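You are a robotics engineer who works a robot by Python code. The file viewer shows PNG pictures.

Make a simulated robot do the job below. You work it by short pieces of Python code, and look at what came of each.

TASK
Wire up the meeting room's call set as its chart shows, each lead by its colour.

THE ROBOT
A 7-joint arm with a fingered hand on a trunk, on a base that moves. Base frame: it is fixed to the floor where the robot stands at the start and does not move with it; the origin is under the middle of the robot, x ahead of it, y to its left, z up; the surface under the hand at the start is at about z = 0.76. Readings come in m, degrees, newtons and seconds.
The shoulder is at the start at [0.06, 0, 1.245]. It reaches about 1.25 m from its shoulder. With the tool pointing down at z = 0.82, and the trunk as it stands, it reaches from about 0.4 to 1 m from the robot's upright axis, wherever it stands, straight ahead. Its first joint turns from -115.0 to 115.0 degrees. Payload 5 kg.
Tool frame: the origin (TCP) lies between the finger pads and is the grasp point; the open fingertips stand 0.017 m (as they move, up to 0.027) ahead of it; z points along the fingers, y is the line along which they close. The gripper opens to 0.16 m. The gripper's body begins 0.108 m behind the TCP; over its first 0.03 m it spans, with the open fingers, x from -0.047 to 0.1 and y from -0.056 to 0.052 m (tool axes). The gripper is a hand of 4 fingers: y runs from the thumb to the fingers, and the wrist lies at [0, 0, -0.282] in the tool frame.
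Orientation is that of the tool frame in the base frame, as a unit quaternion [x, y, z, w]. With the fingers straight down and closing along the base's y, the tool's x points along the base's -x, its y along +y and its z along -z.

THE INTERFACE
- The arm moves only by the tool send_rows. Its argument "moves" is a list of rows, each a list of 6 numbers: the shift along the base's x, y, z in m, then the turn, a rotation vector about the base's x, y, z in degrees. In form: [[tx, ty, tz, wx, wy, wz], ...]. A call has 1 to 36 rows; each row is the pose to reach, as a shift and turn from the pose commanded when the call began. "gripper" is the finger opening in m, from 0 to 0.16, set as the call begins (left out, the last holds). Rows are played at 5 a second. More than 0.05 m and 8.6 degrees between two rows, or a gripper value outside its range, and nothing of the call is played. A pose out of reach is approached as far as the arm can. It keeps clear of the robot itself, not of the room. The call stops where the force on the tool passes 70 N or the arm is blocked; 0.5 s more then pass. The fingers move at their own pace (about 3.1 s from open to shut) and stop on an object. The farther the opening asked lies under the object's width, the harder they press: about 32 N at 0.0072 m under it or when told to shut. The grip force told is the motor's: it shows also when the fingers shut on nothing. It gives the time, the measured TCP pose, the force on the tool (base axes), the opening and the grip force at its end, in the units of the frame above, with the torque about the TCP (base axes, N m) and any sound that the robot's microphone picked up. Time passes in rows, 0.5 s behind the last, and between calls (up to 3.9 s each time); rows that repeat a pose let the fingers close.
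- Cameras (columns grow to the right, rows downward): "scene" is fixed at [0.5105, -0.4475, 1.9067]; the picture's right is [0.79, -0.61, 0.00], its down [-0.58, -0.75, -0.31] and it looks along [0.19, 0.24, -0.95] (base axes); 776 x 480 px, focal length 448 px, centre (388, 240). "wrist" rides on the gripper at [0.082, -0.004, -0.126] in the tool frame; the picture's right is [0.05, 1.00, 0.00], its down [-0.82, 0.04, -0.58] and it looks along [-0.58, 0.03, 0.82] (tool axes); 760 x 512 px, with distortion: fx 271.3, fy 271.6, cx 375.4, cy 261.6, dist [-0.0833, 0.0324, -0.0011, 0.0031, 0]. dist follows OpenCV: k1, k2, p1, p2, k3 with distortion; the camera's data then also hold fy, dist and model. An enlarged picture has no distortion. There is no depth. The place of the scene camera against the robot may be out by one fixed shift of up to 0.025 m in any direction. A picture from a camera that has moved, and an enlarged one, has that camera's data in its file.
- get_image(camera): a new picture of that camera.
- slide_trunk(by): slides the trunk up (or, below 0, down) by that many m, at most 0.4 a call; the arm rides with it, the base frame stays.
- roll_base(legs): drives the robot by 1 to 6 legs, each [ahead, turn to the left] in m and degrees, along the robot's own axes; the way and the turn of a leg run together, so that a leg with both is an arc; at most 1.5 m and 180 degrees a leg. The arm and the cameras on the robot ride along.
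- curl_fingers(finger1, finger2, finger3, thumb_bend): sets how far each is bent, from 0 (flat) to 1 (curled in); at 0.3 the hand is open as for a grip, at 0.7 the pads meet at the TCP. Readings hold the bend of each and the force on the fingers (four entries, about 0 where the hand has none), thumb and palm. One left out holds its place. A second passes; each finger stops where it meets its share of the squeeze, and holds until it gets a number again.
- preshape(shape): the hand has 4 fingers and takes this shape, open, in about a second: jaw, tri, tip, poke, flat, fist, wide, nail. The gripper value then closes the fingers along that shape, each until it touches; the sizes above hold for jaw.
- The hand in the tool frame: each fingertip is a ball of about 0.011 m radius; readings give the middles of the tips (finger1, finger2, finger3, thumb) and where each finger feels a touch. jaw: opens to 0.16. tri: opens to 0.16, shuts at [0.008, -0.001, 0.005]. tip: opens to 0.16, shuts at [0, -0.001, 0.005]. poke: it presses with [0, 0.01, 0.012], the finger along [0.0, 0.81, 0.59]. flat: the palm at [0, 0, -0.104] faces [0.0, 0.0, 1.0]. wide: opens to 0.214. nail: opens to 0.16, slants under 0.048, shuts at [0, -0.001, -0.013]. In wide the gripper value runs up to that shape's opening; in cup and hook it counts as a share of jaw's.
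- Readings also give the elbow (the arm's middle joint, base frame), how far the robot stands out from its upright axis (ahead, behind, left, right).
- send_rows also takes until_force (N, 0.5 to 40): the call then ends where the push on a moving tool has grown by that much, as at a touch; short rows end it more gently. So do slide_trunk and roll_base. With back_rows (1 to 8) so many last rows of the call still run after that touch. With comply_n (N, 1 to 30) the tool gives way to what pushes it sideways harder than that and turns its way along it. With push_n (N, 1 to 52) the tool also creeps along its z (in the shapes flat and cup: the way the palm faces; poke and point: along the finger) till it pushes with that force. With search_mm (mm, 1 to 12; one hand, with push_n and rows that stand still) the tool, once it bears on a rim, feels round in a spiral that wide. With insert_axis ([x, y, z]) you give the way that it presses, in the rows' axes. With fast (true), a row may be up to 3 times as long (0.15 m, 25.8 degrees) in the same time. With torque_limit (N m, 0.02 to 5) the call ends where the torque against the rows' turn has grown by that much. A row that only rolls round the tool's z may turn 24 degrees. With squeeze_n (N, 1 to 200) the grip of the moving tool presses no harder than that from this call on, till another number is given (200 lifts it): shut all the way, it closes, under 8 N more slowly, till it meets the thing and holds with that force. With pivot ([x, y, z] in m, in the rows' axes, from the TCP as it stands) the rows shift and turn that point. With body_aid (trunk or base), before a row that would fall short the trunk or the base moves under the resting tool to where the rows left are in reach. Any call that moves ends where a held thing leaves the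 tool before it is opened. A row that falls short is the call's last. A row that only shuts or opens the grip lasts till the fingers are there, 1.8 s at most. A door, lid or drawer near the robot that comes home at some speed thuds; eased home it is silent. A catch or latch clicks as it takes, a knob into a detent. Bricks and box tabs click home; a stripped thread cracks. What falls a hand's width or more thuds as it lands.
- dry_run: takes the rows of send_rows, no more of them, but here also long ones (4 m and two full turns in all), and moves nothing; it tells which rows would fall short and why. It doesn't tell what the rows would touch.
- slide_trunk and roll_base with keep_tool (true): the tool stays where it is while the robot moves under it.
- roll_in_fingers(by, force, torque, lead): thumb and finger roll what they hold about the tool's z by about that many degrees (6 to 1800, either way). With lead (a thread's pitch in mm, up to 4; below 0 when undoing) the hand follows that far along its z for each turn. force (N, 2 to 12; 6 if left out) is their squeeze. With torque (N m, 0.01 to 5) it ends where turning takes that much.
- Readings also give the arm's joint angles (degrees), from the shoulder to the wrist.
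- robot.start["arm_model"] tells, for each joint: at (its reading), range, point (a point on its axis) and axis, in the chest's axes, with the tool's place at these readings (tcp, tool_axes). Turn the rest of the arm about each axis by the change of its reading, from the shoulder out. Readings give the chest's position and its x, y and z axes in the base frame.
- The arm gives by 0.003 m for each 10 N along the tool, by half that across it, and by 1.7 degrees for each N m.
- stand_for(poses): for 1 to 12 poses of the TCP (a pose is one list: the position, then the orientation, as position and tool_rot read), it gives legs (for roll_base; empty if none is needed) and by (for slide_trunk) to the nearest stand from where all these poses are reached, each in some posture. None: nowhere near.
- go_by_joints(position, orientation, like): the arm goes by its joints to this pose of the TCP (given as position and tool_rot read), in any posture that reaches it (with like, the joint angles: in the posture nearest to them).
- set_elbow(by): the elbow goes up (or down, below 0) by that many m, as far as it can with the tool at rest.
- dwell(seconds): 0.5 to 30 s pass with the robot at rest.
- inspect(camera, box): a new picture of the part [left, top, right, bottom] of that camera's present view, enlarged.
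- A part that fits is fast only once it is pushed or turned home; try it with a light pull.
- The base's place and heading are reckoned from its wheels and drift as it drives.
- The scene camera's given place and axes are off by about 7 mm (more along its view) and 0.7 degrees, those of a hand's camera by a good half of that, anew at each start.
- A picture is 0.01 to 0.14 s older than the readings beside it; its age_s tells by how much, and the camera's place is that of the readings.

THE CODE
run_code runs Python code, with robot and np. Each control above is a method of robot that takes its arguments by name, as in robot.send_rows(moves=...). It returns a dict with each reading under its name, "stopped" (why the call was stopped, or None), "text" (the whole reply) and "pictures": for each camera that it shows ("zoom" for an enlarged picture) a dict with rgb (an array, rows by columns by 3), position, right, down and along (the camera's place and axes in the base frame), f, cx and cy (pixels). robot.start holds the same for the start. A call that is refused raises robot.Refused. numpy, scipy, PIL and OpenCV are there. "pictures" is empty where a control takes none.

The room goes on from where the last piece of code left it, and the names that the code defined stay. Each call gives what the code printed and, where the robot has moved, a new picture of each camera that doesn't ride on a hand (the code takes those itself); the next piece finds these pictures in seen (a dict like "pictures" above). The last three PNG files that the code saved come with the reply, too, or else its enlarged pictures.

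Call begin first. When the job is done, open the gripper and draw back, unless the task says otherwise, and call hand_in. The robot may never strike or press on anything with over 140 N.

Request:
begin()

```text
The code runs in /workdir/runs/start0.
time: 0.0
position: [0.6363, -0.1696, 1.0443]
tool_rot: [-0.001, 1.0, 0.001, 0.0]
contact_force: [-1.0, -0.2, 0.3]
moment: [0.02, -0.04, -0.03]
gripper_width: 0.16
grasp_force: 0.1
shape: jaw
bend: [0.3, 0.3, 0.3, 0.3]
finger forces: [0.0, 0.1, 0.0, 0.0, 0.0, 0.0]
fingertips: [[0.0294, 0.0903, 0.0075], [0.0005, 0.0906, 0.0072], [-0.0297, 0.0908, 0.0068], [0.001, -0.0919, 0.0044]]
joint angles: [34.5, 30.9, 22.6, 112.5, -17.9, 39.9, -91.0]
elbow: [0.31, -0.1511, 1.6522]
trunk travel left (down, up): [-0.6, 0.39]
robot x, y, heading: [0.001, 0.0014, 0.1]
stands out: [0.691, 0.31, 0.35, 0.35]
chest position: [-0.0011, -0.0009, 1.2454]
chest axes: [[1.0, 0.0, -0.0001], [0.0, 1.0, 0.0], [0.0001, 0.0, 1.0]]
at 0 s; pictures: scene
```

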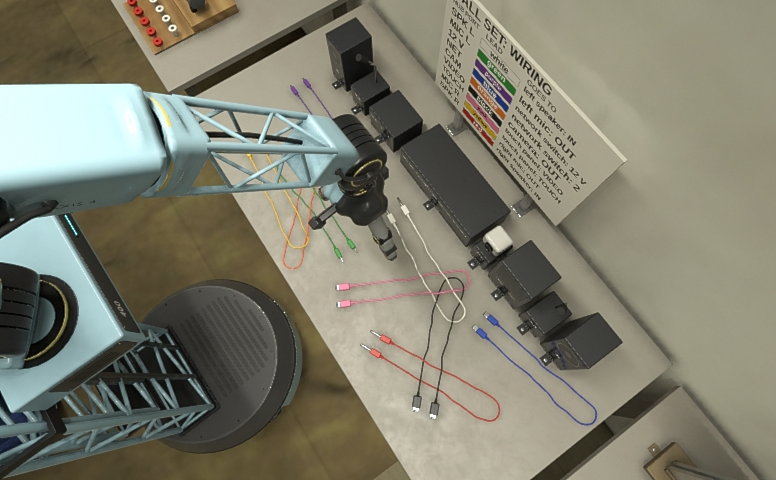

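```python
from PIL import Image
import json
def save(p,n): Image.fromarray(p['rgb']).save(n)
print({k:v for k,v in robot.start.items() if k not in('pictures',)})
r=robot.get_image(camera='wrist'); save(r['pictures']['wrist'],'w.png')
print({k:v for k,v in r['pictures']['wrist'].items() if k!='rgb'})
r=robot.inspect(camera='scene',box=[420,0,640,230]); save(r['pictures']['zoom'],'z.png')
print({k:v for k,v in r['pictures']['zoom'].items() if k!='rgb'}, r['pictures']['zoom']['rgb'].shape)
```

```text
{'stopped': None, 'text': 'time: 0.0\nposition: [0.6363, -0.1696, 1.0443]\ntool_rot: [-0.001, 1.0, 0.001, 0.0]\ncontact_force: [-1.0, -0.2, 0.3]\nmoment: [0.02, -0.04, -0.03]\ngripper_width: 0.16\ngrasp_force: 0.1\nshape: jaw\nbend: [0.3, 0.3, 0.3, 0.3]\nfinger forces: [0.0, 0.1, 0.0, 0.0, 0.0, 0.0]\nfingertips: [[0.0294, 0.0903, 0.0075], [0.0005, 0.0906, 0.0072], [-0.0297, 0.0908, 0.0068], [0.001, -0.0919, 0.0044]]\njoint angles: [34.5, 30.9, 22.6, 112.5, -17.9, 39.9, -91.0]\nelbow: [0.31, -0.1511, 1.6522]\ntrunk travel left (down, up): [-0.6, 0.39]\nrobot x, y, heading: [0.001, 0.0014, 0.1]\nstands out: [0.691, 0.31, 0.35, 0.35]\nchest position: [-0.0011, -0.0009, 1.2454]\nchest axes: [[1.0, 0.0, -0.0001], [0.0, 1.0, 0.0], [0.0001, 0.0, 1.0]]', 'time': 0.0, 'position': [0.6363, -0.1696, 1.0443], 'tool_rot': [-0.001, 1.0, 0.001, 0.0], 'contact_force': [-1.0, -0.2, 0.3], 'moment': [0.02, -0.04, -0.03], 'gripper_width': 0.16, 'grasp_force': 0.1, 'shape': 'jaw', 'bend': [0.3, 0.3, 0.3, 0.3], 'finger forces': [0.0, 0.1, 0.0, 0.0, 0.0, 0.0], 'fingertips': [[0.0294, 0.0903, 0.0075], [0.0005, 0.0906, 0.0072], [-0.0297, 0.0908, 0.0068], [0.001, -0.0919, 0.0044]], 'joint angles': [34.5, 30.9, 22.6, 112.5, -17.9, 39.9, -91.0], 'elbow': [0.31, -0.1511, 1.6522], 'trunk travel left (down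, up)': [-0.6, 0.39], 'robot x, y, heading': [0.001, 0.0014, 0.1], 'stands out': [0.691, 0.31, 0.35, 0.35], 'chest position': [-0.0011, -0.0009, 1.2454], 'chest axes': [[1.0, 0.0, -0.0001], [0.0, 1.0, 0.0], [0.0001, 0.0, 1.0]], 'arm_model': {'at': [34.51, 30.93, 22.61, 112.54, -17.86, 39.9, -90.96], 'range': [[-112.0, 112.0], [-18.0, 155.0], [-147.0, 147.0], [2.0, 147.0], [-164.0, 164.0], [-115.0, 115.0], [-172.0, 172.0]], 'point': [[0.0599, 0.0, -0.0999], [0.0599, 0.0, 0.0001], [0.1233, -0.0436, 0.1285], [0.3089, -0.151, 0.4078], [0.4348, -0.1663, 0.3211], [0.6359, -0.1694, 0.0808], [0.6359, -0.1694, 0.0108]], 'axis': [[0.0001, 0.0, -1.0], [0.5665, 0.8241, 0.0], [0.4235, -0.2911, 0.8578], [0.2511, 0.9476, 0.1976], [0.6416, -0.0101, -0.7669], [0.0167, 0.9999, 0.0009], [0.0003, 0.0009, -1.0]], 'slides': [False, False, False, False, False, False, False], 'tcp': [0.636, -0.1692, -0.2009], 'tool_axes': [[-1.0, -0.0001, -0.0003], [-0.0001, 1.0, 0.0009], [0.0003, 0.0009, -1.0]]}}
{'position': array([ 0.5541, -0.1735,  1.1691]), 'right': array([-5.280e-02,  9.986e-01, -3.000e-04]), 'down': array([0.8156, 0.0432, 0.577 ]), 'along': array([ 0.5763,  0.0302, -0.8167]), 'f': 271.3, 'cx': 375.4, 'cy': 261.6, 'fy': 271.6, 'dist': array([-0.0833,  0.0324, -0.0011,  0.0031,  0.    ]), 'model': 'radial', 'age_s': 0.013}
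{'position': array([ 0.5105, -0.4475,  1.9067]), 'right': array([ 0.7924, -0.61  ,  0.    ]), 'down': array([-0.5807, -0.7543, -0.3063]), 'along': array([ 0.1869,  0.2427, -0.9519]), 'f': 935.4, 'cx': 91.7, 'cy': 500.9, 'age_s': 0.093} (480, 776, 3)
at 0 s; pictures: w.png, z.png
```

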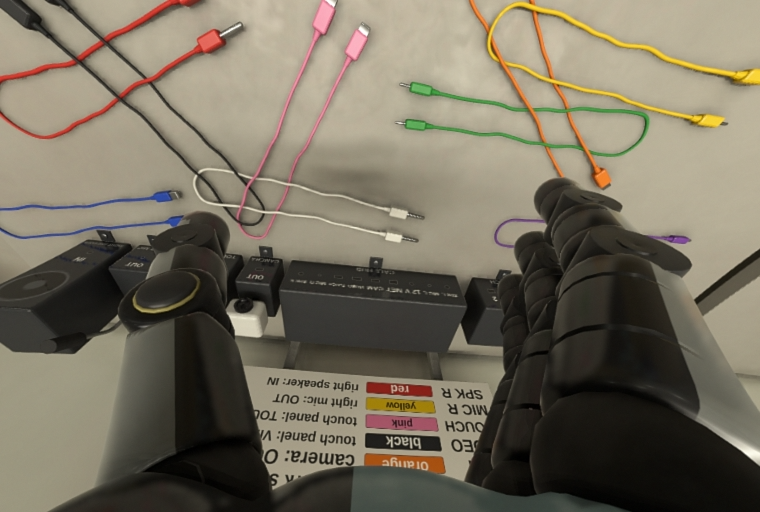

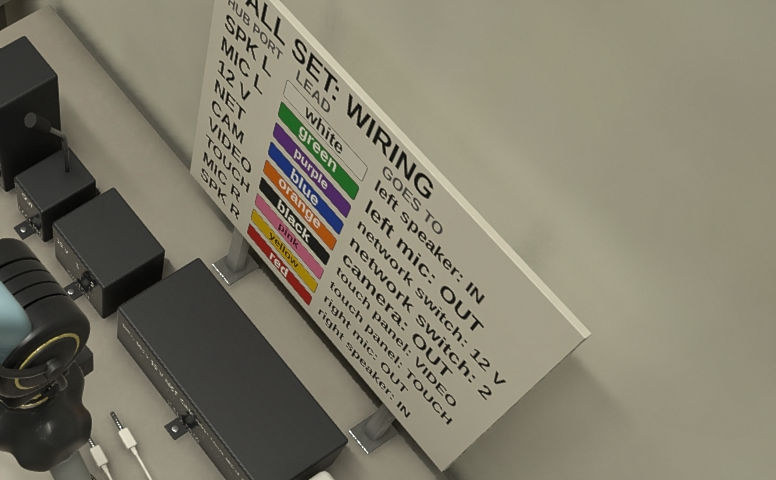

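```python
import time, os
print(os.getcwd(), os.listdir('.'))
src='''
import numpy as np, cv2
from PIL import Image, ImageDraw
from scipy.spatial.transform import Rotation as Rot
np.set_printoptions(precision=4,suppress=True,linewidth=160)
def save(p,n,flip=False):
    a=p['rgb'] if isinstance(p,dict) else p
    if flip: a=a[::-1,::-1]
    Image.fromarray(np.ascontiguousarray(a)).save(n)
def ray(p,u,v):
    x=(u-p['cx'])/p['f']; y=(v-p['cy'])/p.get('fy',p['f'])
    if p.get('dist') is not None:
        K=np.array([[p['f'],0,p['cx']],[0,p['fy'],p['cy']],[0,0,1.]])
        x,y=cv2.undistortPointsIter(np.array([[[u,v]]],float),K,np.array(p['dist']),None,None,(3,50,1e-9))[0,0]
    d=np.array(p['along'])+x*np.array(p['right'])+y*np.array(p['down'])
    return np.array(p['position']),d/np.linalg.norm(d)
def onz(p,u,v,z):
    o,d=ray(p,u,v); return o+d*(z-o[2])/d[2]
def onplane(p,u,v,p0,n):
    o,d=ray(p,u,v); return o+d*np.dot(np.array(p0)-o,n)/np.dot(d,n)
def proj(p,X):
    X=np.array(X,float)-p['position']
    z=X@p['along']; x=X@p['right']/z; y=X@p['down']/z
    if p.get('dist') is not None:
        k1,k2,p1,p2,k3=p['dist']; r2=x*x+y*y; k=1+k1*r2+k2*r2*r2+k3*r2**3
        x,y=x*k+2*p1*x*y+p2*(r2+2*x*x), y*k+p1*(r2+2*y*y)+2*p2*x*y
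    return np.stack([p['cx']+p['f']*x,p['cy']+p.get('fy',p['f'])*y],-1)
def tri(rays):
    A=np.zeros((3,3));b=np.zeros(3)
    for o,d in rays:
        M=np.eye(3)-np.outer(d,d);A+=M;b+=M@o
    X=np.linalg.solve(A,b)
    return X,[float(np.linalg.norm(np.cross(X-o,d))) for o,d in rays]
'''
open('h1.py','w').write(src); exec(src)
r=robot.inspect(camera='wrist',box=[270,240,480,360]); save(r['pictures']['zoom'],'a.png',True)
r=robot.inspect(camera='scene',box=[440,210,660,390]); save(r['pictures']['zoom'],'b.png')
r=robot.inspect(camera='scene',box=[320,250,620,440]); save(r['pictures']['zoom'],'c.png')
print(r['text'])
```

```text
/workdir/runs/start0 ['now.json', '.link', '.new', '.mark', 'w.png', '.shown', 'z.png', 'printed.txt', 'pics']
2.53 times; it has an f, cx and cy of its own
at 0 s; pictures: a.png, b.png, c.png
```

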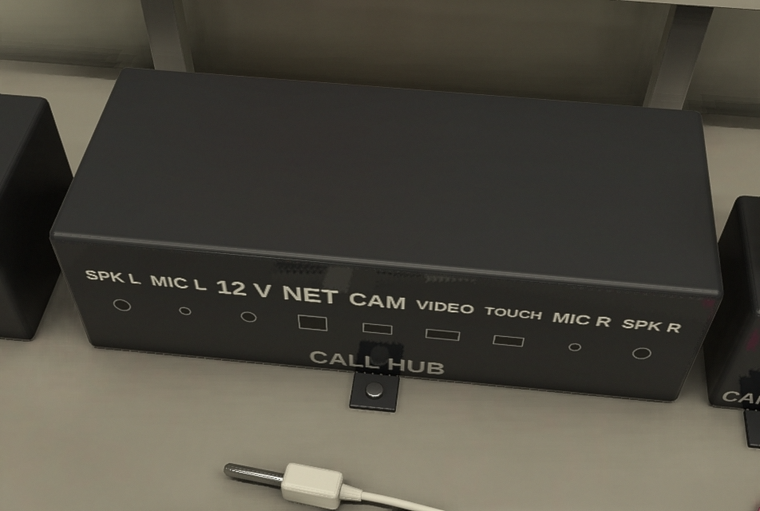

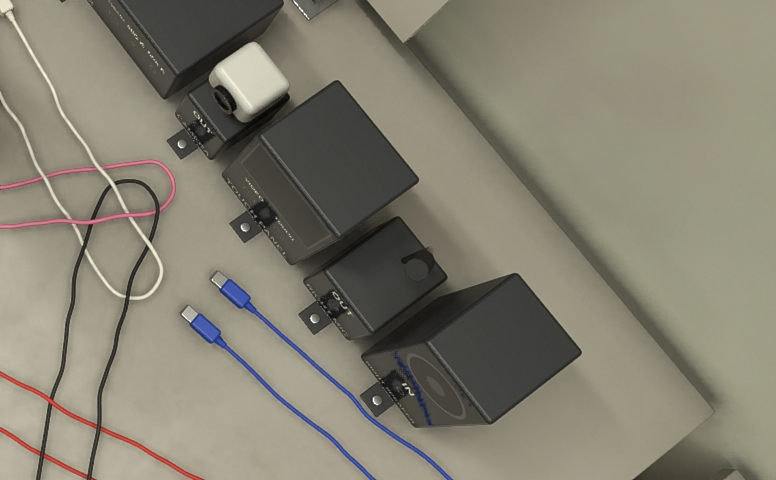

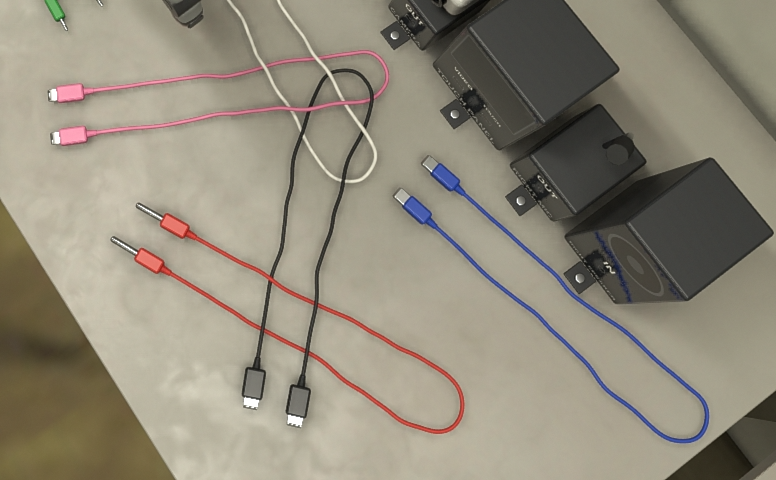

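```python
src='''
import pickle
S={'last':None}
def upd(r):
    if 'position' in r: S['last']=r
    return r
def pose(r=None):
    r=r or S['last']
    return np.array(r['position'],float),Rot.from_quat(r['tool_rot'])
R0=Rot.from_quat([0,1,0,0])
def ori(yaw=0,tilt=0,roll=0):
    # yaw about z; tilt>0: fingers lean toward the heading; roll about heading axis
    return Rot.from_euler('z',yaw,degrees=True)*Rot.from_euler('x',roll,degrees=True)*Rot.from_euler('y',-tilt,degrees=True)*R0
def brief(r):
    p,R=pose(r)
    print('t',r['time'],'p',p,'z',R.apply([0,0,1]).round(3),'F',r['contact_force'],'w',r['gripper_width'],'g',r['grasp_force'],'stop',r['stopped'])
def mkrows(dp,rv,step=0.04,astep=7.5,hold=0):
    n=int(max(1,np.ceil(np.linalg.norm(dp)/step),np.ceil(np.linalg.norm(rv)/astep)))
    rows=[list(map(float,np.r_[dp,rv]*(i+1)/n)) for i in range(n)]
    return rows+[rows[-1]]*hold
def go(p=None,R=None,step=0.04,astep=7.5,hold=0,verbose=False,**kw):
    p0,Ra=pose()
    p=p0 if p is None else np.array(p,float)
    R=Ra if R is None else R
    dp=p-p0; rv=(R*Ra.inv()).as_rotvec(degrees=True)
    n=max(np.linalg.norm(dp)/step,np.linalg.norm(rv)/astep)
    k=int(np.ceil((n+1e-6)/(35-hold))) or 1
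    for i in range(k):
        r=upd(robot.send_rows(moves=mkrows(dp/k,rv/k,step,astep,hold),**kw))
        if r['stopped']: print('STOPPED',r['stopped']); break
    if verbose: brief(r)
    return r
def rel(dp,rv=(0,0,0),step=0.04,astep=7.5,hold=0,**kw):
    r=upd(robot.send_rows(moves=mkrows(np.array(dp,float),np.array(rv,float),step,astep,hold),**kw))
    return r
def wimg():
    return robot.get_image(camera='wrist')['pictures']['wrist']
def simg():
    return robot.get_image(camera='scene')['pictures']['scene']
def zoom(cam,box):
    return robot.inspect(camera=cam,box=[int(round(b)) for b in box])['pictures']['zoom']
'''
open('h2.py','w').write(src); exec(src)
S['last']=robot.start
print(ori(0,30).apply([0,0,1]))
r=go([0.45,-0.45,1.15],ori(0,0),verbose=True); print(r['text']); print(r['pictures'].keys())
```

```text
[ 0.5    0.    -0.866]
t 2.3 p [ 0.4465 -0.4496  1.1464] z [ 0.002  0.004 -1.   ] F [-0.3, -0.3, -0.1] w 0.16 g 0.0 stop None
time: 2.3
position: [0.4465, -0.4496, 1.1464]
tool_rot: [-0.001, 1.0, 0.002, 0.001]
contact_force: [-0.3, -0.3, -0.1]
moment: [-0.02, 0.01, 0.0]
gripper_width: 0.16
grasp_force: 0.0
shape: jaw
bend: [0.3, 0.3, 0.3, 0.3]
finger forces: [0.1, 0.0, 0.0, 0.0, 0.1, 0.0]
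fingertips: [[0.0297, 0.0907, 0.0065], [0.0006, 0.0904, 0.0065], [-0.0302, 0.0897, 0.0065], [0.001, -0.0919, 0.0044]]
joint angles: [67.7, 21.9, 22.3, 110.2, -10.4, 49.9, -130.2]
elbow: [0.1588, -0.2022, 1.6913]
joints allow a turn about the tool's z of: [360.0, -90.0]
trunk travel left (down, up): [-0.6, 0.39]
robot x, y, heading: [0.001, 0.0014, 0.1]
stands out: [0.515, 0.31, 0.35, 0.557]
chest position: [-0.0009, -0.0008, 1.2454]
chest axes: [[1.0, 0.0001, -0.0003], [-0.0001, 1.0, -0.0001], [0.0003, 0.0001, 1.0]]
dict_keys([])
at 2 s; pictures: scene
```

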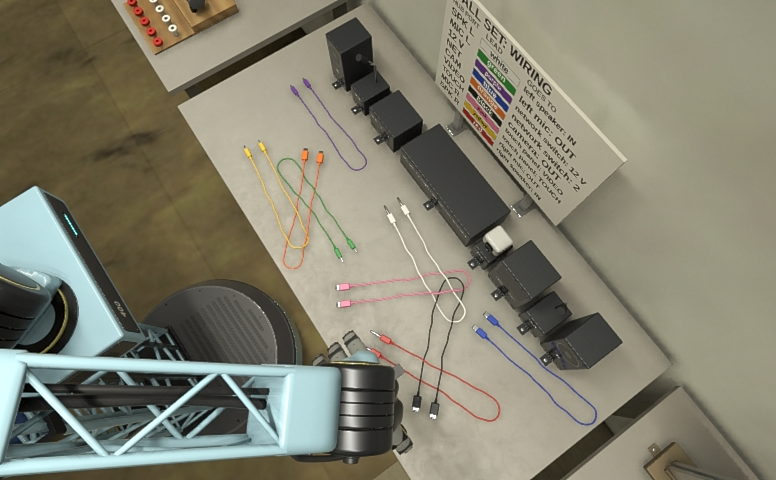

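```python
r=upd(robot.dwell(seconds=0.5)); brief(r)
src='''
def topmap(pics,x0,x1,y0,y1,res=0.001,z=0.765,grid=0.05):
    # image: up=+x, left=+y
    xs=np.arange(x1,x0,-res); ys=np.arange(y1,y0,-res)
    X,Y=np.meshgrid(xs,ys,indexing='ij'); P=np.stack([X,Y,np.full_like(X,z)],-1)
    out=np.zeros(X.shape+(3,),np.uint8)
    for p in pics:
        uv=proj(p,P).astype(np.float32); h,w=p['rgb'].shape[:2]
        m=(uv[...,0]>1)&(uv[...,0]<w-2)&(uv[...,1]>1)&(uv[...,1]<h-2)&((P-p['position'])@p['along']>0)
        im=cv2.remap(p['rgb'],uv[...,0],uv[...,1],cv2.INTER_LINEAR)
        m&=im.sum(-1)>0
        out[m]=im[m]
    I=Image.fromarray(out); d=ImageDraw.Draw(I,'RGBA')
    if grid:
        for x in np.arange(np.ceil(x0/grid)*grid,x1,grid):
            v=(x1-x)/res; d.line([0,v,I.width,v],fill=(0,255,255,50)); d.text((2,v),'%.2f'%x,fill=(255,255,0))
        for y in np.arange(np.ceil(y0/grid)*grid,y1,grid):
            u=(y1-y)/res; d.line([u,0,u,I.height],fill=(0,255,255,50)); d.text((u,2),'%.2f'%y,fill=(255,255,0))
    return np.array(I)
def scenemap(name='map.png'):
    pics=[simg()]
    for b in ([170,0,430,160],[400,0,660,160],[190,130,450,290],[400,130,660,290],[290,260,550,420],[440,260,700,420],[350,320,610,480]):
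        pics.append(zoom('scene',b))
    m=topmap(pics,0.36,1.08,-0.8,0.6); save(m,name); return pics
'''
open('h3.py','w').write(src); exec(src)
sp0=scenemap()
```

```text
t 2.8 p [ 0.4462 -0.45    1.1459] z [-0.     0.002 -1.   ] F [0.9, -0.4, -0.3] w 0.16 g 0.2 stop None
at 3 s; pictures: scene, map.png
```

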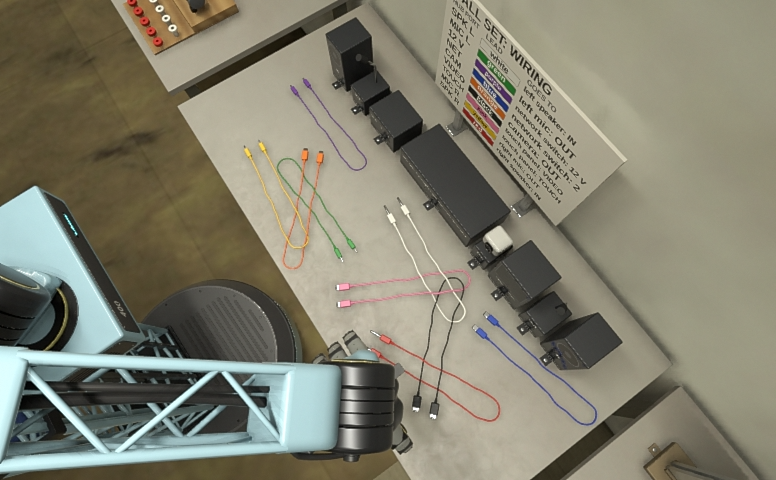

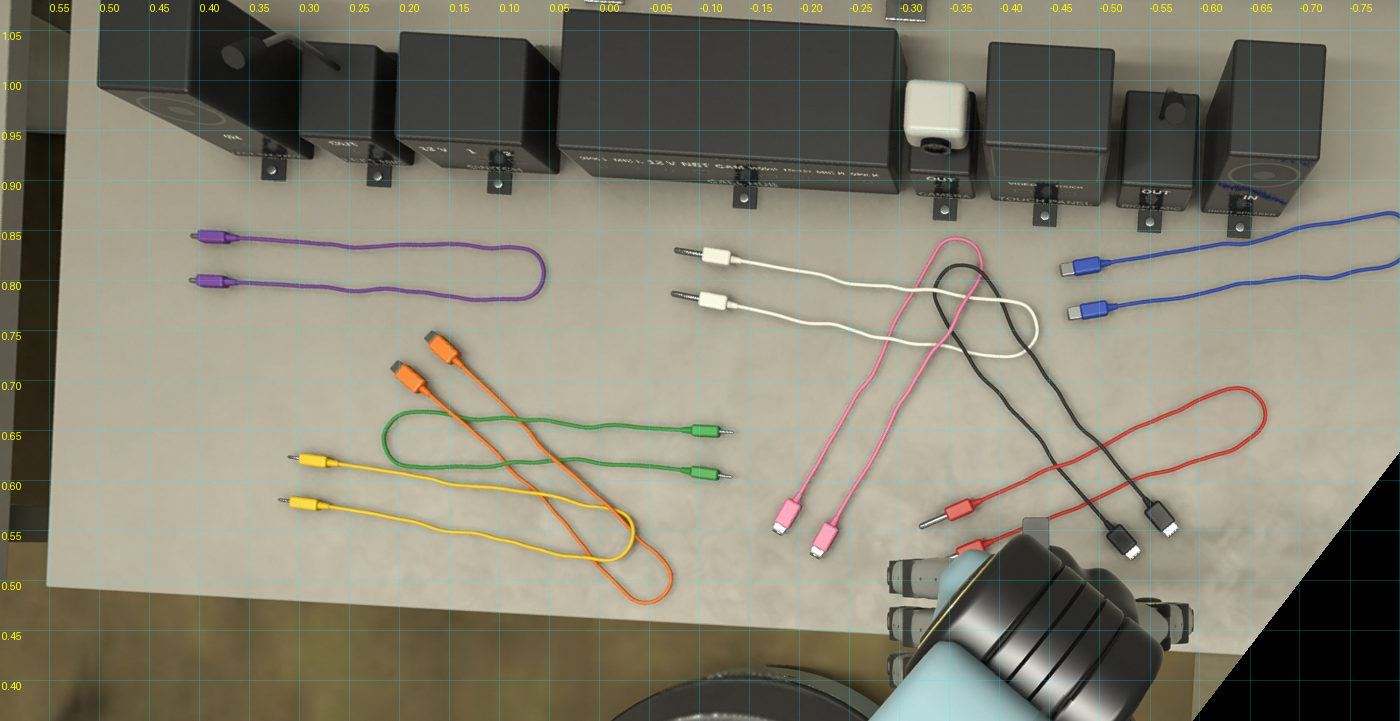

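```python
r=go([0.62,-0.2,1.0],ori(0,0),verbose=True,hold=2)
for sh in ['tip','nail']:
    r=upd(robot.preshape(shape=sh)); print(sh,r['fingertips'],r['bend'],r['gripper_width'])
    for g in [0.04,0.03,0.02,0.012]:
        r=rel([0,0,0],gripper=g,hold=5); print(g,r['fingertips'],r['bend'],r['gripper_width'],r['position'])
    save(wimg(),sh+'.png',True)
save(zoom('scene',[290,130,450,290]),'s.png')
```

```text
t 5.2 p [ 0.6246 -0.1998  1.0041] z [ 0.  0. -1.] F [0.0, 0.3, 0.7] w 0.16 g 0.2 stop None
tip [[0.0297, 0.1243, -0.0155], [0.0006, 0.0904, 0.0065], [-0.0298, 0.1241, -0.0152], [-0.0003, -0.0931, 0.0031]] [0.02, 0.3, 0.02, 0.28] 0.16
0.04 [[0.0302, 0.1246, -0.0146], [0.0005, 0.0308, 0.006], [-0.0298, 0.1248, -0.0155], [-0.0001, -0.0322, 0.0044]] [0.01, 0.6, 0.01, 0.61] 0.0396 [0.6248, -0.1996, 1.0041]
0.03 [[0.0298, 0.1226, -0.0116], [0.0007, 0.0252, 0.0058], [-0.0296, 0.1217, -0.0128], [0.0004, -0.0273, 0.0039]] [0.03, 0.63, 0.03, 0.63] 0.0305 [0.6248, -0.1996, 1.0041]
0.02 [[0.0295, 0.1253, -0.0151], [-0.0001, 0.0203, 0.0055], [-0.0302, 0.1196, -0.0102], [-0.0002, -0.0217, 0.0035]] [0.02, 0.65, 0.05, 0.65] 0.0196 [0.6248, -0.1996, 1.0041]
0.012 [[0.0295, 0.1253, -0.0151], [0.0003, 0.0163, 0.0067], [-0.0304, 0.1252, -0.0149], [-0.0011, -0.0183, 0.0034]] [0.02, 0.67, 0.01, 0.67] 0.0123 [0.6248, -0.1996, 1.0041]
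nail [[0.0295, 0.1253, -0.0151], [-0.0006, 0.0894, 0.0072], [-0.0304, 0.1252, -0.0149], [0.0002, -0.0907, 0.0061]] [0.02, 0.31, 0.01, 0.31] 0.1602
0.04 [[0.0295, 0.1253, -0.0151], [0.0002, 0.0299, -0.0115], [-0.0304, 0.1229, -0.0134], [0.0003, -0.033, -0.0141]] [0.01, 0.65, 0.02, 0.5] 0.0398 [0.6248, -0.1996, 1.0041]
0.03 [[0.0296, 0.1222, -0.012], [0.0001, 0.0251, -0.0117], [-0.03, 0.1165, -0.0072], [0.0001, -0.028, -0.0143]] [0.03, 0.68, 0.08, 0.53] 0.0294 [0.6248, -0.1996, 1.0041]
0.02 [[0.0296, 0.1222, -0.012], [0.0, 0.021, -0.0103], [-0.0297, 0.1249, -0.0148], [0.0003, -0.023, -0.0141]] [0.03, 0.7, 0.02, 0.55] 0.0195 [0.6248, -0.1996, 1.0041]
0.012 [[0.0299, 0.1214, -0.0105], [-0.0005, 0.0158, -0.0121], [-0.0297, 0.1249, -0.0148], [0.0, -0.0194, -0.0137]] [0.04, 0.72, 0.01, 0.58] 0.0118 [0.6248, -0.1996, 1.0041]
at 26 s; pictures: scene, tip.png, nail.png, s.png
```

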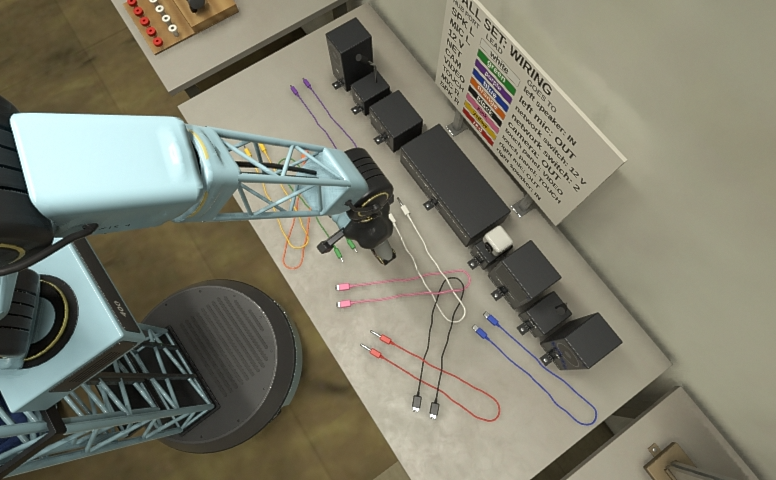

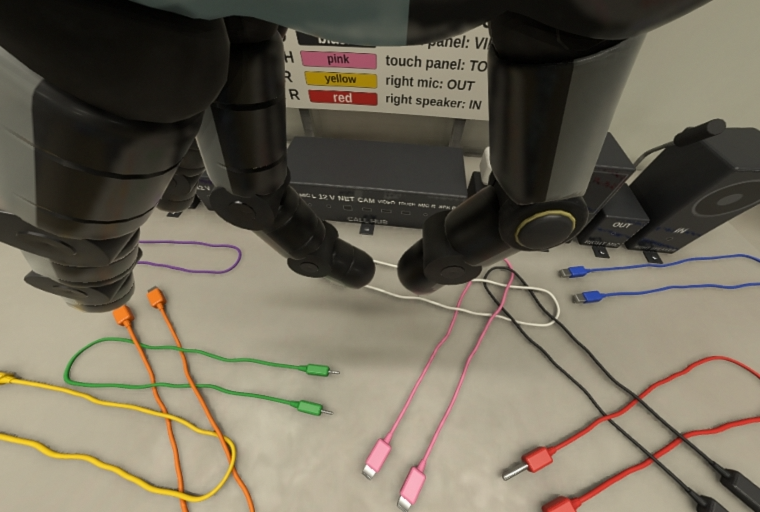

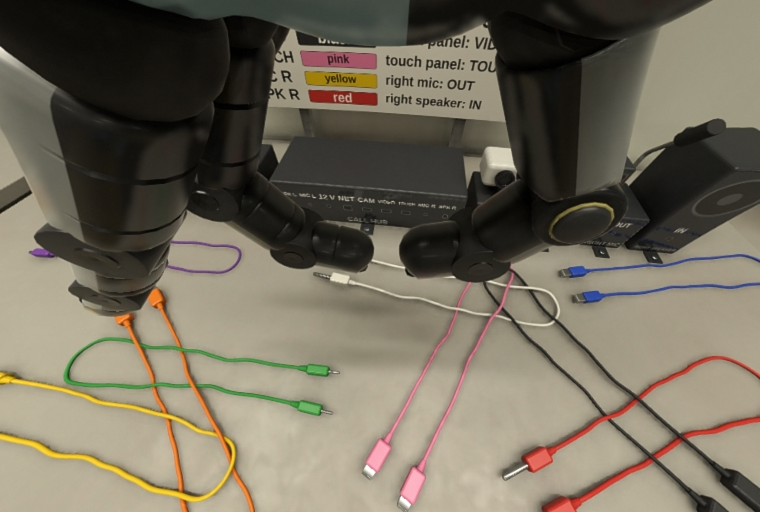

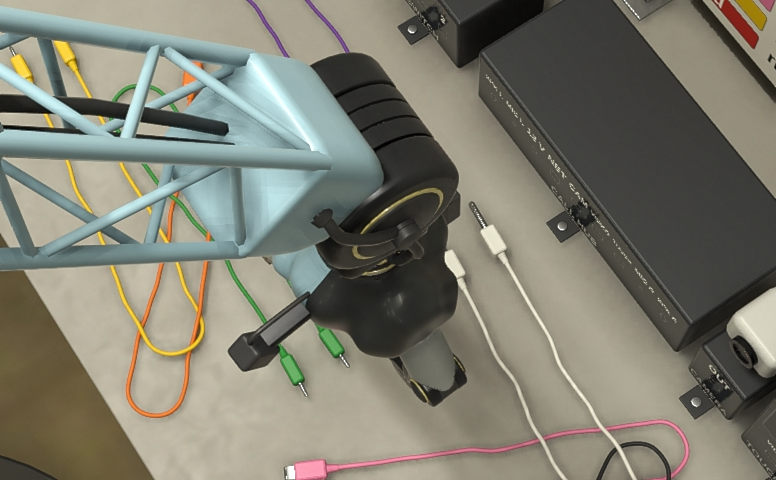

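```python
src='''
def goto(p=None,R=None,tol=0.0006,atol=0.25,it=3,**kw):
    p0,Ra=pose()
    p=p0 if p is None else np.array(p,float); R=Ra if R is None else R
    r=go(p,R,**kw)
    kw.pop('gripper',None); kw.pop('verbose',None)
    for i in range(it):
        if r['stopped']: break
        r=upd(robot.dwell(seconds=0.5))
        p1,R1=pose()
        e=np.linalg.norm(p1-p); a=np.degrees((R*R1.inv()).magnitude())
        if e<tol and a<atol: break
        if e>0.02: print('far off',e); break
        r=go(p,R,**kw)
    return r
def zat(X,k=4,base=None):
    # enlarged wrist picture about world point X
    base=base or wimg()
    u,v=proj(base,X); w=760/k; h=512/k
    u=np.clip(u,w/2,760-w/2); v=np.clip(v,h/2,512-h/2)
    p=zoom('wrist',[u-w/2,v-h/2,u+w/2,v+h/2]); p['tcp']=pose()[0]; p['R']=pose()[1]
    return p
'''
open('h4.py','w').write(src); exec(src)
r=upd(robot.preshape(shape='tip'))
for P in ([0.83,-0.63,0.80],[0.89,0.34,0.80]):
    p0,Ra=pose(); rv=(ori(-3,35)*Ra.inv()).as_rotvec(degrees=True)
    print(robot.dry_run(moves=[list(np.r_[np.array(P)-p0,rv])])['text'])
r=goto([0.79,-0.13,0.86],ori(-3,35)); brief(r)
w=wimg(); save(w,'w.png',True)
a=zat([0.9,-0.05,0.8],3,w); save(a,'a.png',True)
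b=zat([0.89,-0.21,0.8],3,w); save(b,'b.png',True)
```

```text
every row is in reach
fingertips at the last pose, as now bent (base frame): [[0.807, -0.511, 0.789], [0.838, -0.541, 0.794], [0.852, -0.506, 0.829], [0.827, -0.718, 0.795]]
every row is in reach
fingertips at the last pose, as now bent (base frame): [[0.867, 0.459, 0.789], [0.898, 0.429, 0.794], [0.912, 0.464, 0.829], [0.887, 0.252, 0.795]]
t 31.8 p [ 0.7899 -0.1301  0.8592] z [ 0.572 -0.03  -0.82 ] F [0.4, -1.4, -0.2] w 0.1596 g 0.1 stop None
at 32 s; pictures: scene, w.png, a.png, b.png
```

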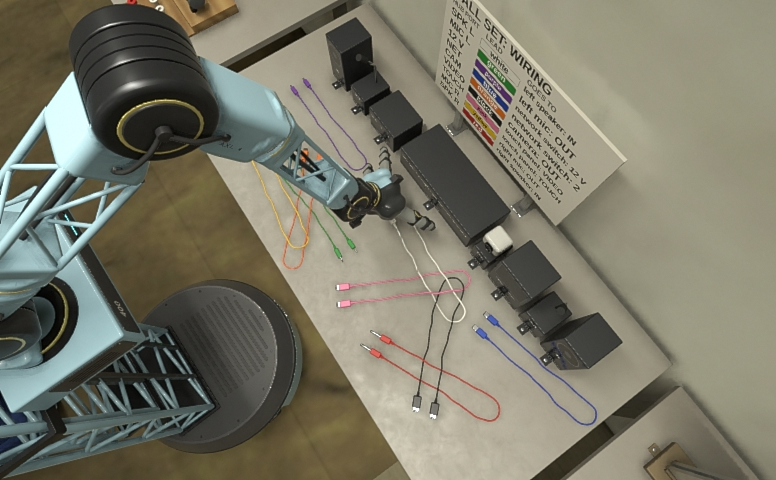

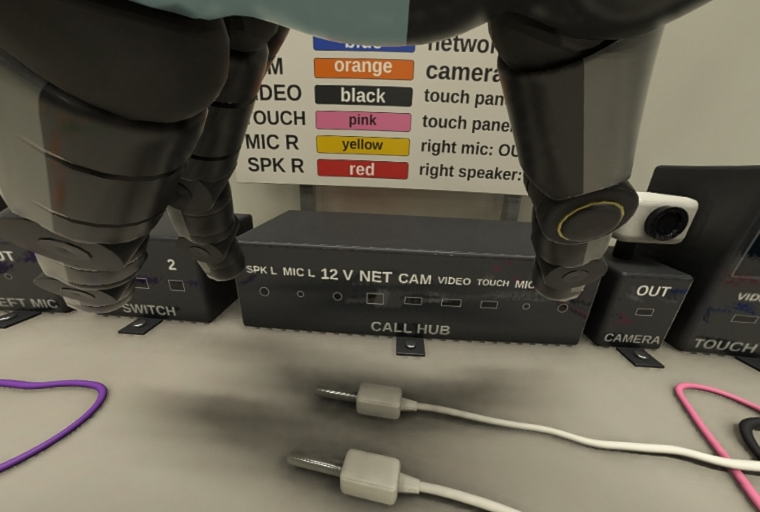

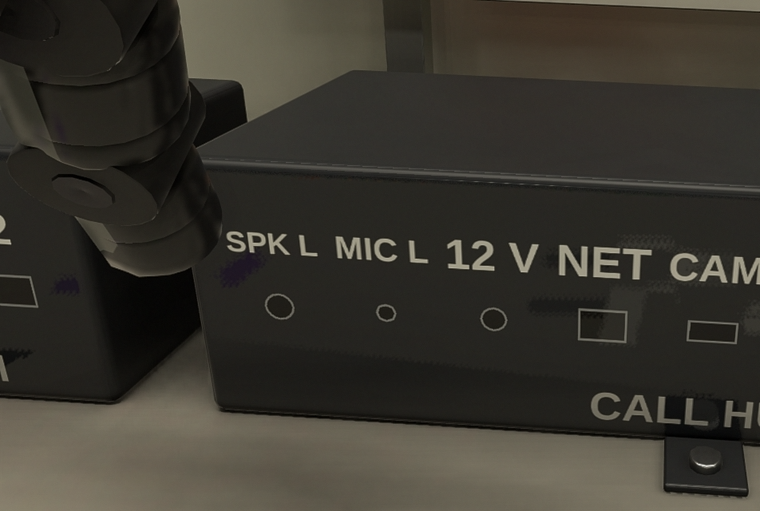

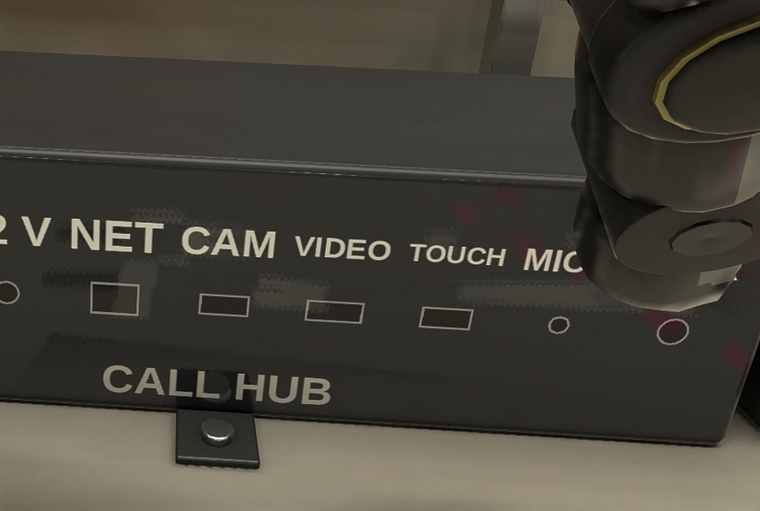

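```python
src='''
def facemap(pics,y0,y1,z0,z1,xf,res=0.0002):
    ys=np.arange(y1,y0,-res); zs=np.arange(z1,z0,-res)
    Z,Y=np.meshgrid(zs,ys,indexing='ij'); P=np.stack([xf(Y),Y,Z],-1)
    out=np.zeros(Z.shape+(3,),np.uint8)
    for p in pics:
        uv=proj(p,P).astype(np.float32); h,w=p['rgb'].shape[:2]
        m=(uv[...,0]>1)&(uv[...,0]<w-2)&(uv[...,1]>1)&(uv[...,1]<h-2)
        im=cv2.remap(p['rgb'],uv[...,0],uv[...,1],cv2.INTER_LINEAR); out[m]=im[m]
    return out
def rings(p):
    g=cv2.cvtColor(p['rgb'],cv2.COLOR_RGB2GRAY).astype(np.float32)
    g=cv2.GaussianBlur(g,(0,0),0.7)
    th=cv2.morphologyEx(g,cv2.MORPH_TOPHAT,np.ones((11,11),np.uint8))
    m=(th>22).astype(np.uint8)
    cs,h=cv2.findContours(m,cv2.RETR_CCOMP,cv2.CHAIN_APPROX_NONE)
    out=[]
    for i,c in enumerate(cs):
        par=h[0][i][3]
        if par<0: continue
        a=cv2.contourArea(c); b=cv2.contourArea(cs[par])
        if a<60 or a<0.4*b: continue
        M=cv2.moments(c);N=cv2.moments(cs[par])
        c1=np.array([M['m10'],M['m01']])/M['m00']; c2=np.array([N['m10'],N['m01']])/N['m00']
        if np.linalg.norm(c1-c2)>1.5: continue
        out.append(((c1+c2)/2,c[:,0,:],cs[par][:,0,:]))
    return out
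'''
open('h5.py','w').write(src); exec(src)
xf=lambda y:0.895+(y+0.14)*np.tan(np.radians(3.2))
nf=np.array([np.cos(np.radians(3.2)),-np.sin(np.radians(3.2)),0])
for p in (a,b):
    for c,ci,co in rings(p): print(c,onplane(p,*c,[0.895,-0.14,0],nf))
r=goto([0.80,0.2,0.87],ori(-3,35)); brief(r)
w=wimg(); a=zat([0.915,0.17,0.8],2.5,w); save(w,'a.png',True)
r=goto([0.76,-0.48,0.87],ori(-3,35)); brief(r)
w2=wimg(); save(w2,'b.png',True)
```

```text
[479.8662 203.8817] [ 0.9024 -0.0084  0.7769]
[373.2954 197.4549] [ 0.9002 -0.0471  0.7765]
[265.6762 191.1387] [ 0.898  -0.0858  0.7761]
[156.7829 184.8354] [ 0.8959 -0.1247  0.7759]
[ 46.9751 178.3228] [ 0.8937 -0.1635  0.7755]
[644.7389 211.6918] [ 0.8959 -0.1247  0.7758]
[535.3807 205.2008] [ 0.8937 -0.1635  0.7755]
[425.0029 198.6722] [ 0.8915 -0.2024  0.7751]
[313.2767 192.0498] [ 0.8893 -0.2414  0.7748]
[200.587  185.3234] [ 0.8871 -0.2804  0.7744]
[ 86.5851 178.6447] [ 0.885  -0.3195  0.7741]
t 37.4 p [0.8006 0.1996 0.8681] z [ 0.57  -0.029 -0.821] F [-0.2, -0.9, 0.0] w 0.1597 g 0.1 stop None
t 45.8 p [ 0.7601 -0.4795  0.869 ] z [ 0.572 -0.032 -0.82 ] F [0.3, -0.5, 0.6] w 0.1597 g 0.0 stop None
at 46 s; pictures: scene, a.png, b.png
```

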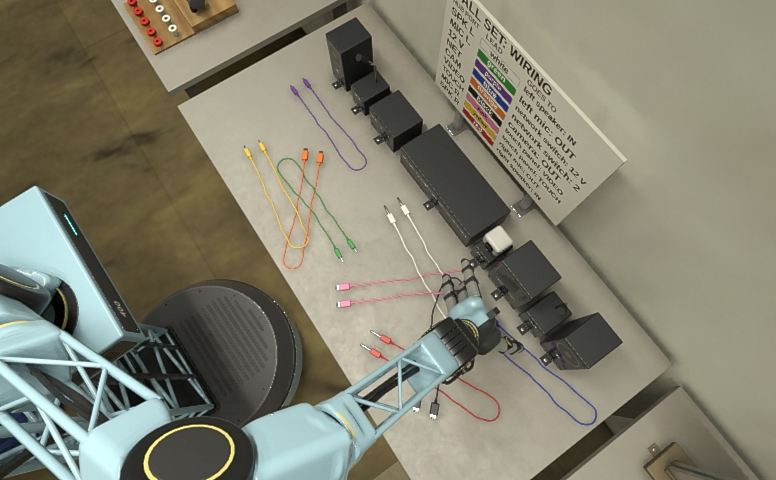

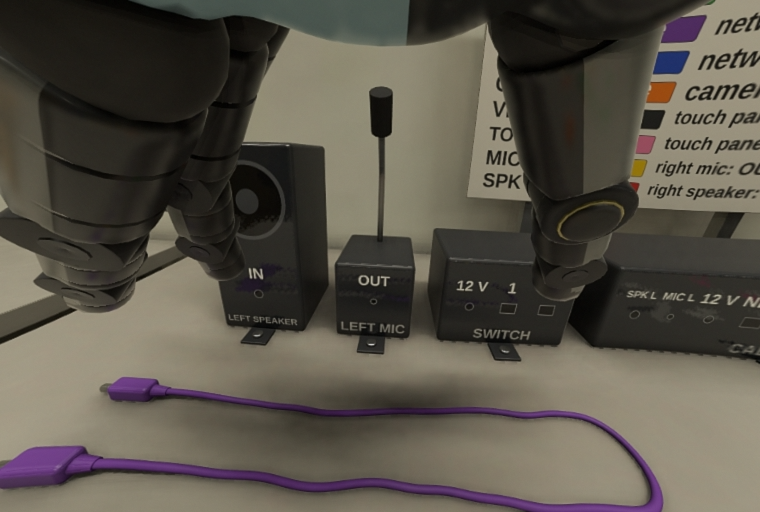

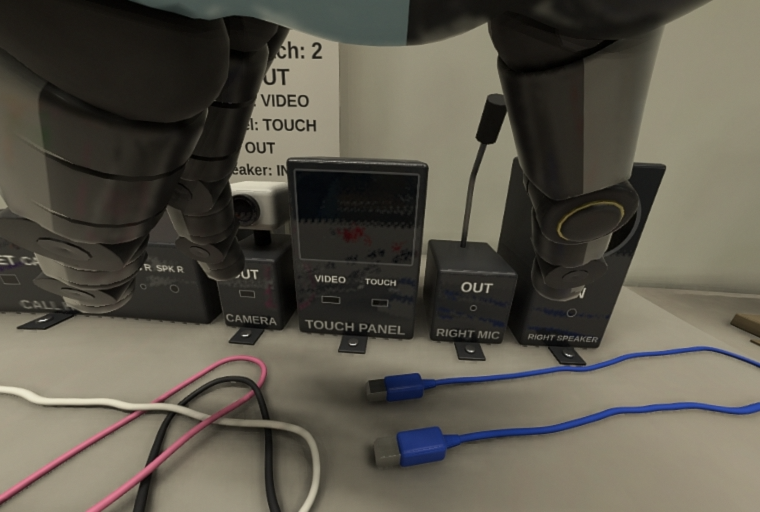

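```python
o=b['position']; d=np.array([0.9024,-0.0084,0.7769])-o; d/=np.linalg.norm(d)
X1,e=tri([(o,d),ray(w,759-634,511-314)]); print(X1,e)
d=np.array([0.885,-0.3195,0.7741])-o; d/=np.linalg.norm(d)
X9,e=tri([(o,d),ray(w2,759-174,511-288)]); print(X9,e)
names=['h1','h2','h3','h4','h5','h6','h7','h8','h9']
SK={n:X1+(X9-X1)*i/8 for i,n in enumerate(names)}
t=(X1-X9);t[2]=0;t/=np.linalg.norm(t); nf=np.array([t[1],-t[0],0]); print(nf)
for n,(u,v) in dict(spkL=(258,293),micL=(374,301),sw12=(469,306),sw1=(508,308),sw2=(546,310)).items(): SK[n]=onplane(w,759-u,511-v,X1,nf)
for n,(u,v) in dict(cam=(247,294),tpV=(331,299),tpT=(380,302),micR=(473,308),spkR=(571,313)).items(): SK[n]=onplane(w2,759-u,511-v,X1,nf)
for n in SK: print(n,SK[n])
```

```text
[ 0.858  -0.0292  0.8   ] [0.0014394978444749289, 0.001439497844474617]
[ 0.8446 -0.2856  0.8005] [0.00150305839920373, 0.0015030583992036107]
[ 0.9986 -0.0521  0.    ]
h1 [ 0.858  -0.0292  0.8   ]
h2 [ 0.8563 -0.0612  0.8   ]
h3 [ 0.8546 -0.0933  0.8001]
h4 [ 0.853  -0.1253  0.8002]
h5 [ 0.8513 -0.1574  0.8002]
h6 [ 0.8496 -0.1895  0.8003]
h7 [ 0.8479 -0.2215  0.8004]
h8 [ 0.8463 -0.2536  0.8004]
h9 [ 0.8446 -0.2856  0.8005]
spkL [0.8757 0.3098 0.8021]
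micL [0.8702 0.2053 0.8006]
sw12 [0.8658 0.1218 0.7999]
sw1 [0.864  0.0868 0.7995]
sw2 [0.8622 0.052  0.7989]
cam [ 0.8408 -0.3581  0.8007]
tpV [ 0.8367 -0.4364  0.8006]
tpT [ 0.8344 -0.4805  0.8001]
micR [ 0.8301 -0.564   0.7983]
spkR [ 0.8253 -0.6555  0.7968]
at 46 s; pictures: none, as the robot has not moved
```

```python
OBS=[]
def observe(k=5,maxd=0.32):
    base=wimg(); p0,Rr=pose(); cnt=0
    todo=[n for n in SK if np.linalg.norm(SK[n]-base['position'])<maxd]
    done=set()
    for n in todo:
        if n in done: continue
        u,v=proj(base,SK[n])
        if not(60<u<700 and 40<v<470): continue
        z=zat(SK[n],k,base)
        rs=rings(z)
        for c,ci,co in rs:
            X=onplane(z,*c,SK['h5'],nf)
            m=min(SK,key=lambda q:np.linalg.norm(SK[q]-X))
            if np.linalg.norm(SK[m]-X)<0.009 and m not in done:
                done.add(m); cnt+=1
                cam={q:z[q] for q in('position','right','down','along','f','cx','cy')}
                OBS.append(dict(n=m,uv=c,cam=cam,p=p0,R=Rr,ci=ci,co=co))
    return sorted(done)
views=[([0.76,-0.58,0.86],(-3,35,0)),([0.76,-0.48,0.86],(-15,25,0)),([0.77,-0.40,0.86],(10,35,0)),([0.78,-0.32,0.85],(-3,35,0)),([0.76,-0.25,0.88],(-3,10,0)),([0.78,-0.2,0.85],(-3,35,15)),
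([0.78,-0.16,0.86],(-25,30,0)),([0.78,-0.16,0.86],(20,30,0)),([0.80,-0.12,0.84],(-3,35,0)),([0.79,-0.08,0.87],(-3,30,-15)),([0.79,0.0,0.85],(-3,35,0)),([0.79,0.09,0.87],(-3,15,0)),([0.80,0.17,0.85],(10,35,0)),([0.80,0.24,0.86],(-15,35,0)),([0.81,0.30,0.85],(-3,35,0))]
t0=time.time()
for P,o in views:
    r=goto(P,ori(*o),it=1); r=upd(robot.dwell(seconds=0.5))
    if r['stopped'] or np.linalg.norm(r['contact_force'])>4: brief(r); break
    print(P,o,observe(),r['joint angles'],round(time.time()-t0))
```

```text
[0.76, -0.58, 0.86] (-3, 35, 0) ['micR', 'spkR', 'tpT', 'tpV'] [75.8, 77.2, 51.7, 78.3, -56.6, 22.4, -103.9] 6
[0.76, -0.48, 0.86] (-15, 25, 0) ['micR', 'tpT', 'tpV'] [58.0, 62.5, 30.8, 88.7, -55.5, 16.8, -71.2] 14
[0.77, -0.4, 0.86] (10, 35, 0) ['cam', 'h4', 'h5', 'h8', 'h9', 'micR', 'tpT', 'tpV'] [69.6, 69.7, 46.6, 94.8, -62.5, 13.0, -96.1] 21
[0.78, -0.32, 0.85] (-3, 35, 0) ['cam', 'h4', 'h5', 'h7', 'h8', 'h9', 'tpV'] [38.9, 55.6, 12.5, 104.2, -36.8, -12.1, -83.3] 29
[0.76, -0.25, 0.88] (-3, 10, 0) ['cam', 'h1', 'h4', 'h5', 'h6', 'h7', 'h8', 'h9'] [36.8, 53.4, 22.5, 97.2, -34.7, 25.8, -81.2] 37
[0.78, -0.2, 0.85] (-3, 35, 15) ['h1', 'h2', 'h3', 'h4', 'h5', 'h6', 'h7', 'h8', 'h9', 'tpV'] [47.0, 59.1, 28.1, 108.6, -36.0, -10.2, -82.4] 46
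[0.78, -0.16, 0.86] (-25, 30, 0) ['h1', 'h2', 'h3', 'h4', 'h5', 'h6', 'h7', 'h8', 'h9'] [4.2, 51.1, -6.7, 110.6, 20.0, -10.9, -92.7] 53
[0.78, -0.16, 0.86] (20, 30, 0) ['h1', 'h2', 'h3', 'h4', 'h5', 'h6', 'h7', 'h8', 'h9', 'sw2'] [40.2, 55.7, 26.3, 107.5, -25.6, -1.4, -113.2] 60
[0.8, -0.12, 0.84] (-3, 35, 0) ['cam', 'h1', 'h2', 'h3', 'h4', 'h5', 'h6', 'h7', 'h9', 'sw2'] [18.5, 54.2, 9.1, 111.2, 1.4, -19.2, -103.8] 69
[0.79, -0.08, 0.87] (-3, 30, -15) ['h1', 'h2', 'h3', 'h4', 'h5', 'h6', 'h7', 'h8', 'h9'] [-8.3, 50.8, -11.3, 112.3, 32.0, -14.0, -120.9] 77
[0.79, 0.0, 0.85] (-3, 35, 0) ['h1', 'h2', 'h3', 'h6', 'h7', 'h8', 'micL', 'sw1', 'sw12', 'sw2'] [8.5, 52.4, 11.0, 114.8, 19.7, -23.3, -111.9] 87
[0.79, 0.09, 0.87] (-3, 15, 0) ['h1', 'h4', 'micL', 'sw1', 'sw12', 'sw2'] [-19.3, 51.4, -14.8, 102.0, 32.1, 14.8, -106.1] 96
[0.8, 0.17, 0.85] (10, 35, 0) ['h1', 'h2', 'micL', 'spkL', 'sw1', 'sw12', 'sw2'] [-5.3, 53.9, 10.4, 110.3, 23.1, -20.7, -115.2] 103
[0.8, 0.24, 0.86] (-15, 35, 0) ['h1', 'micL', 'spkL', 'sw1', 'sw12'] [-32.8, 55.0, -9.0, 103.0, 76.0, -16.8, -125.0] 110
[0.81, 0.3, 0.85] (-3, 35, 0) ['micL', 'spkL', 'sw1', 'sw12'] [-31.6, 56.5, -5.2, 100.1, 63.4, -15.4, -123.7] 115
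at 89 s; pictures: scene, 213_zoom.png, 214_zoom.png, 215_zoom.png
```

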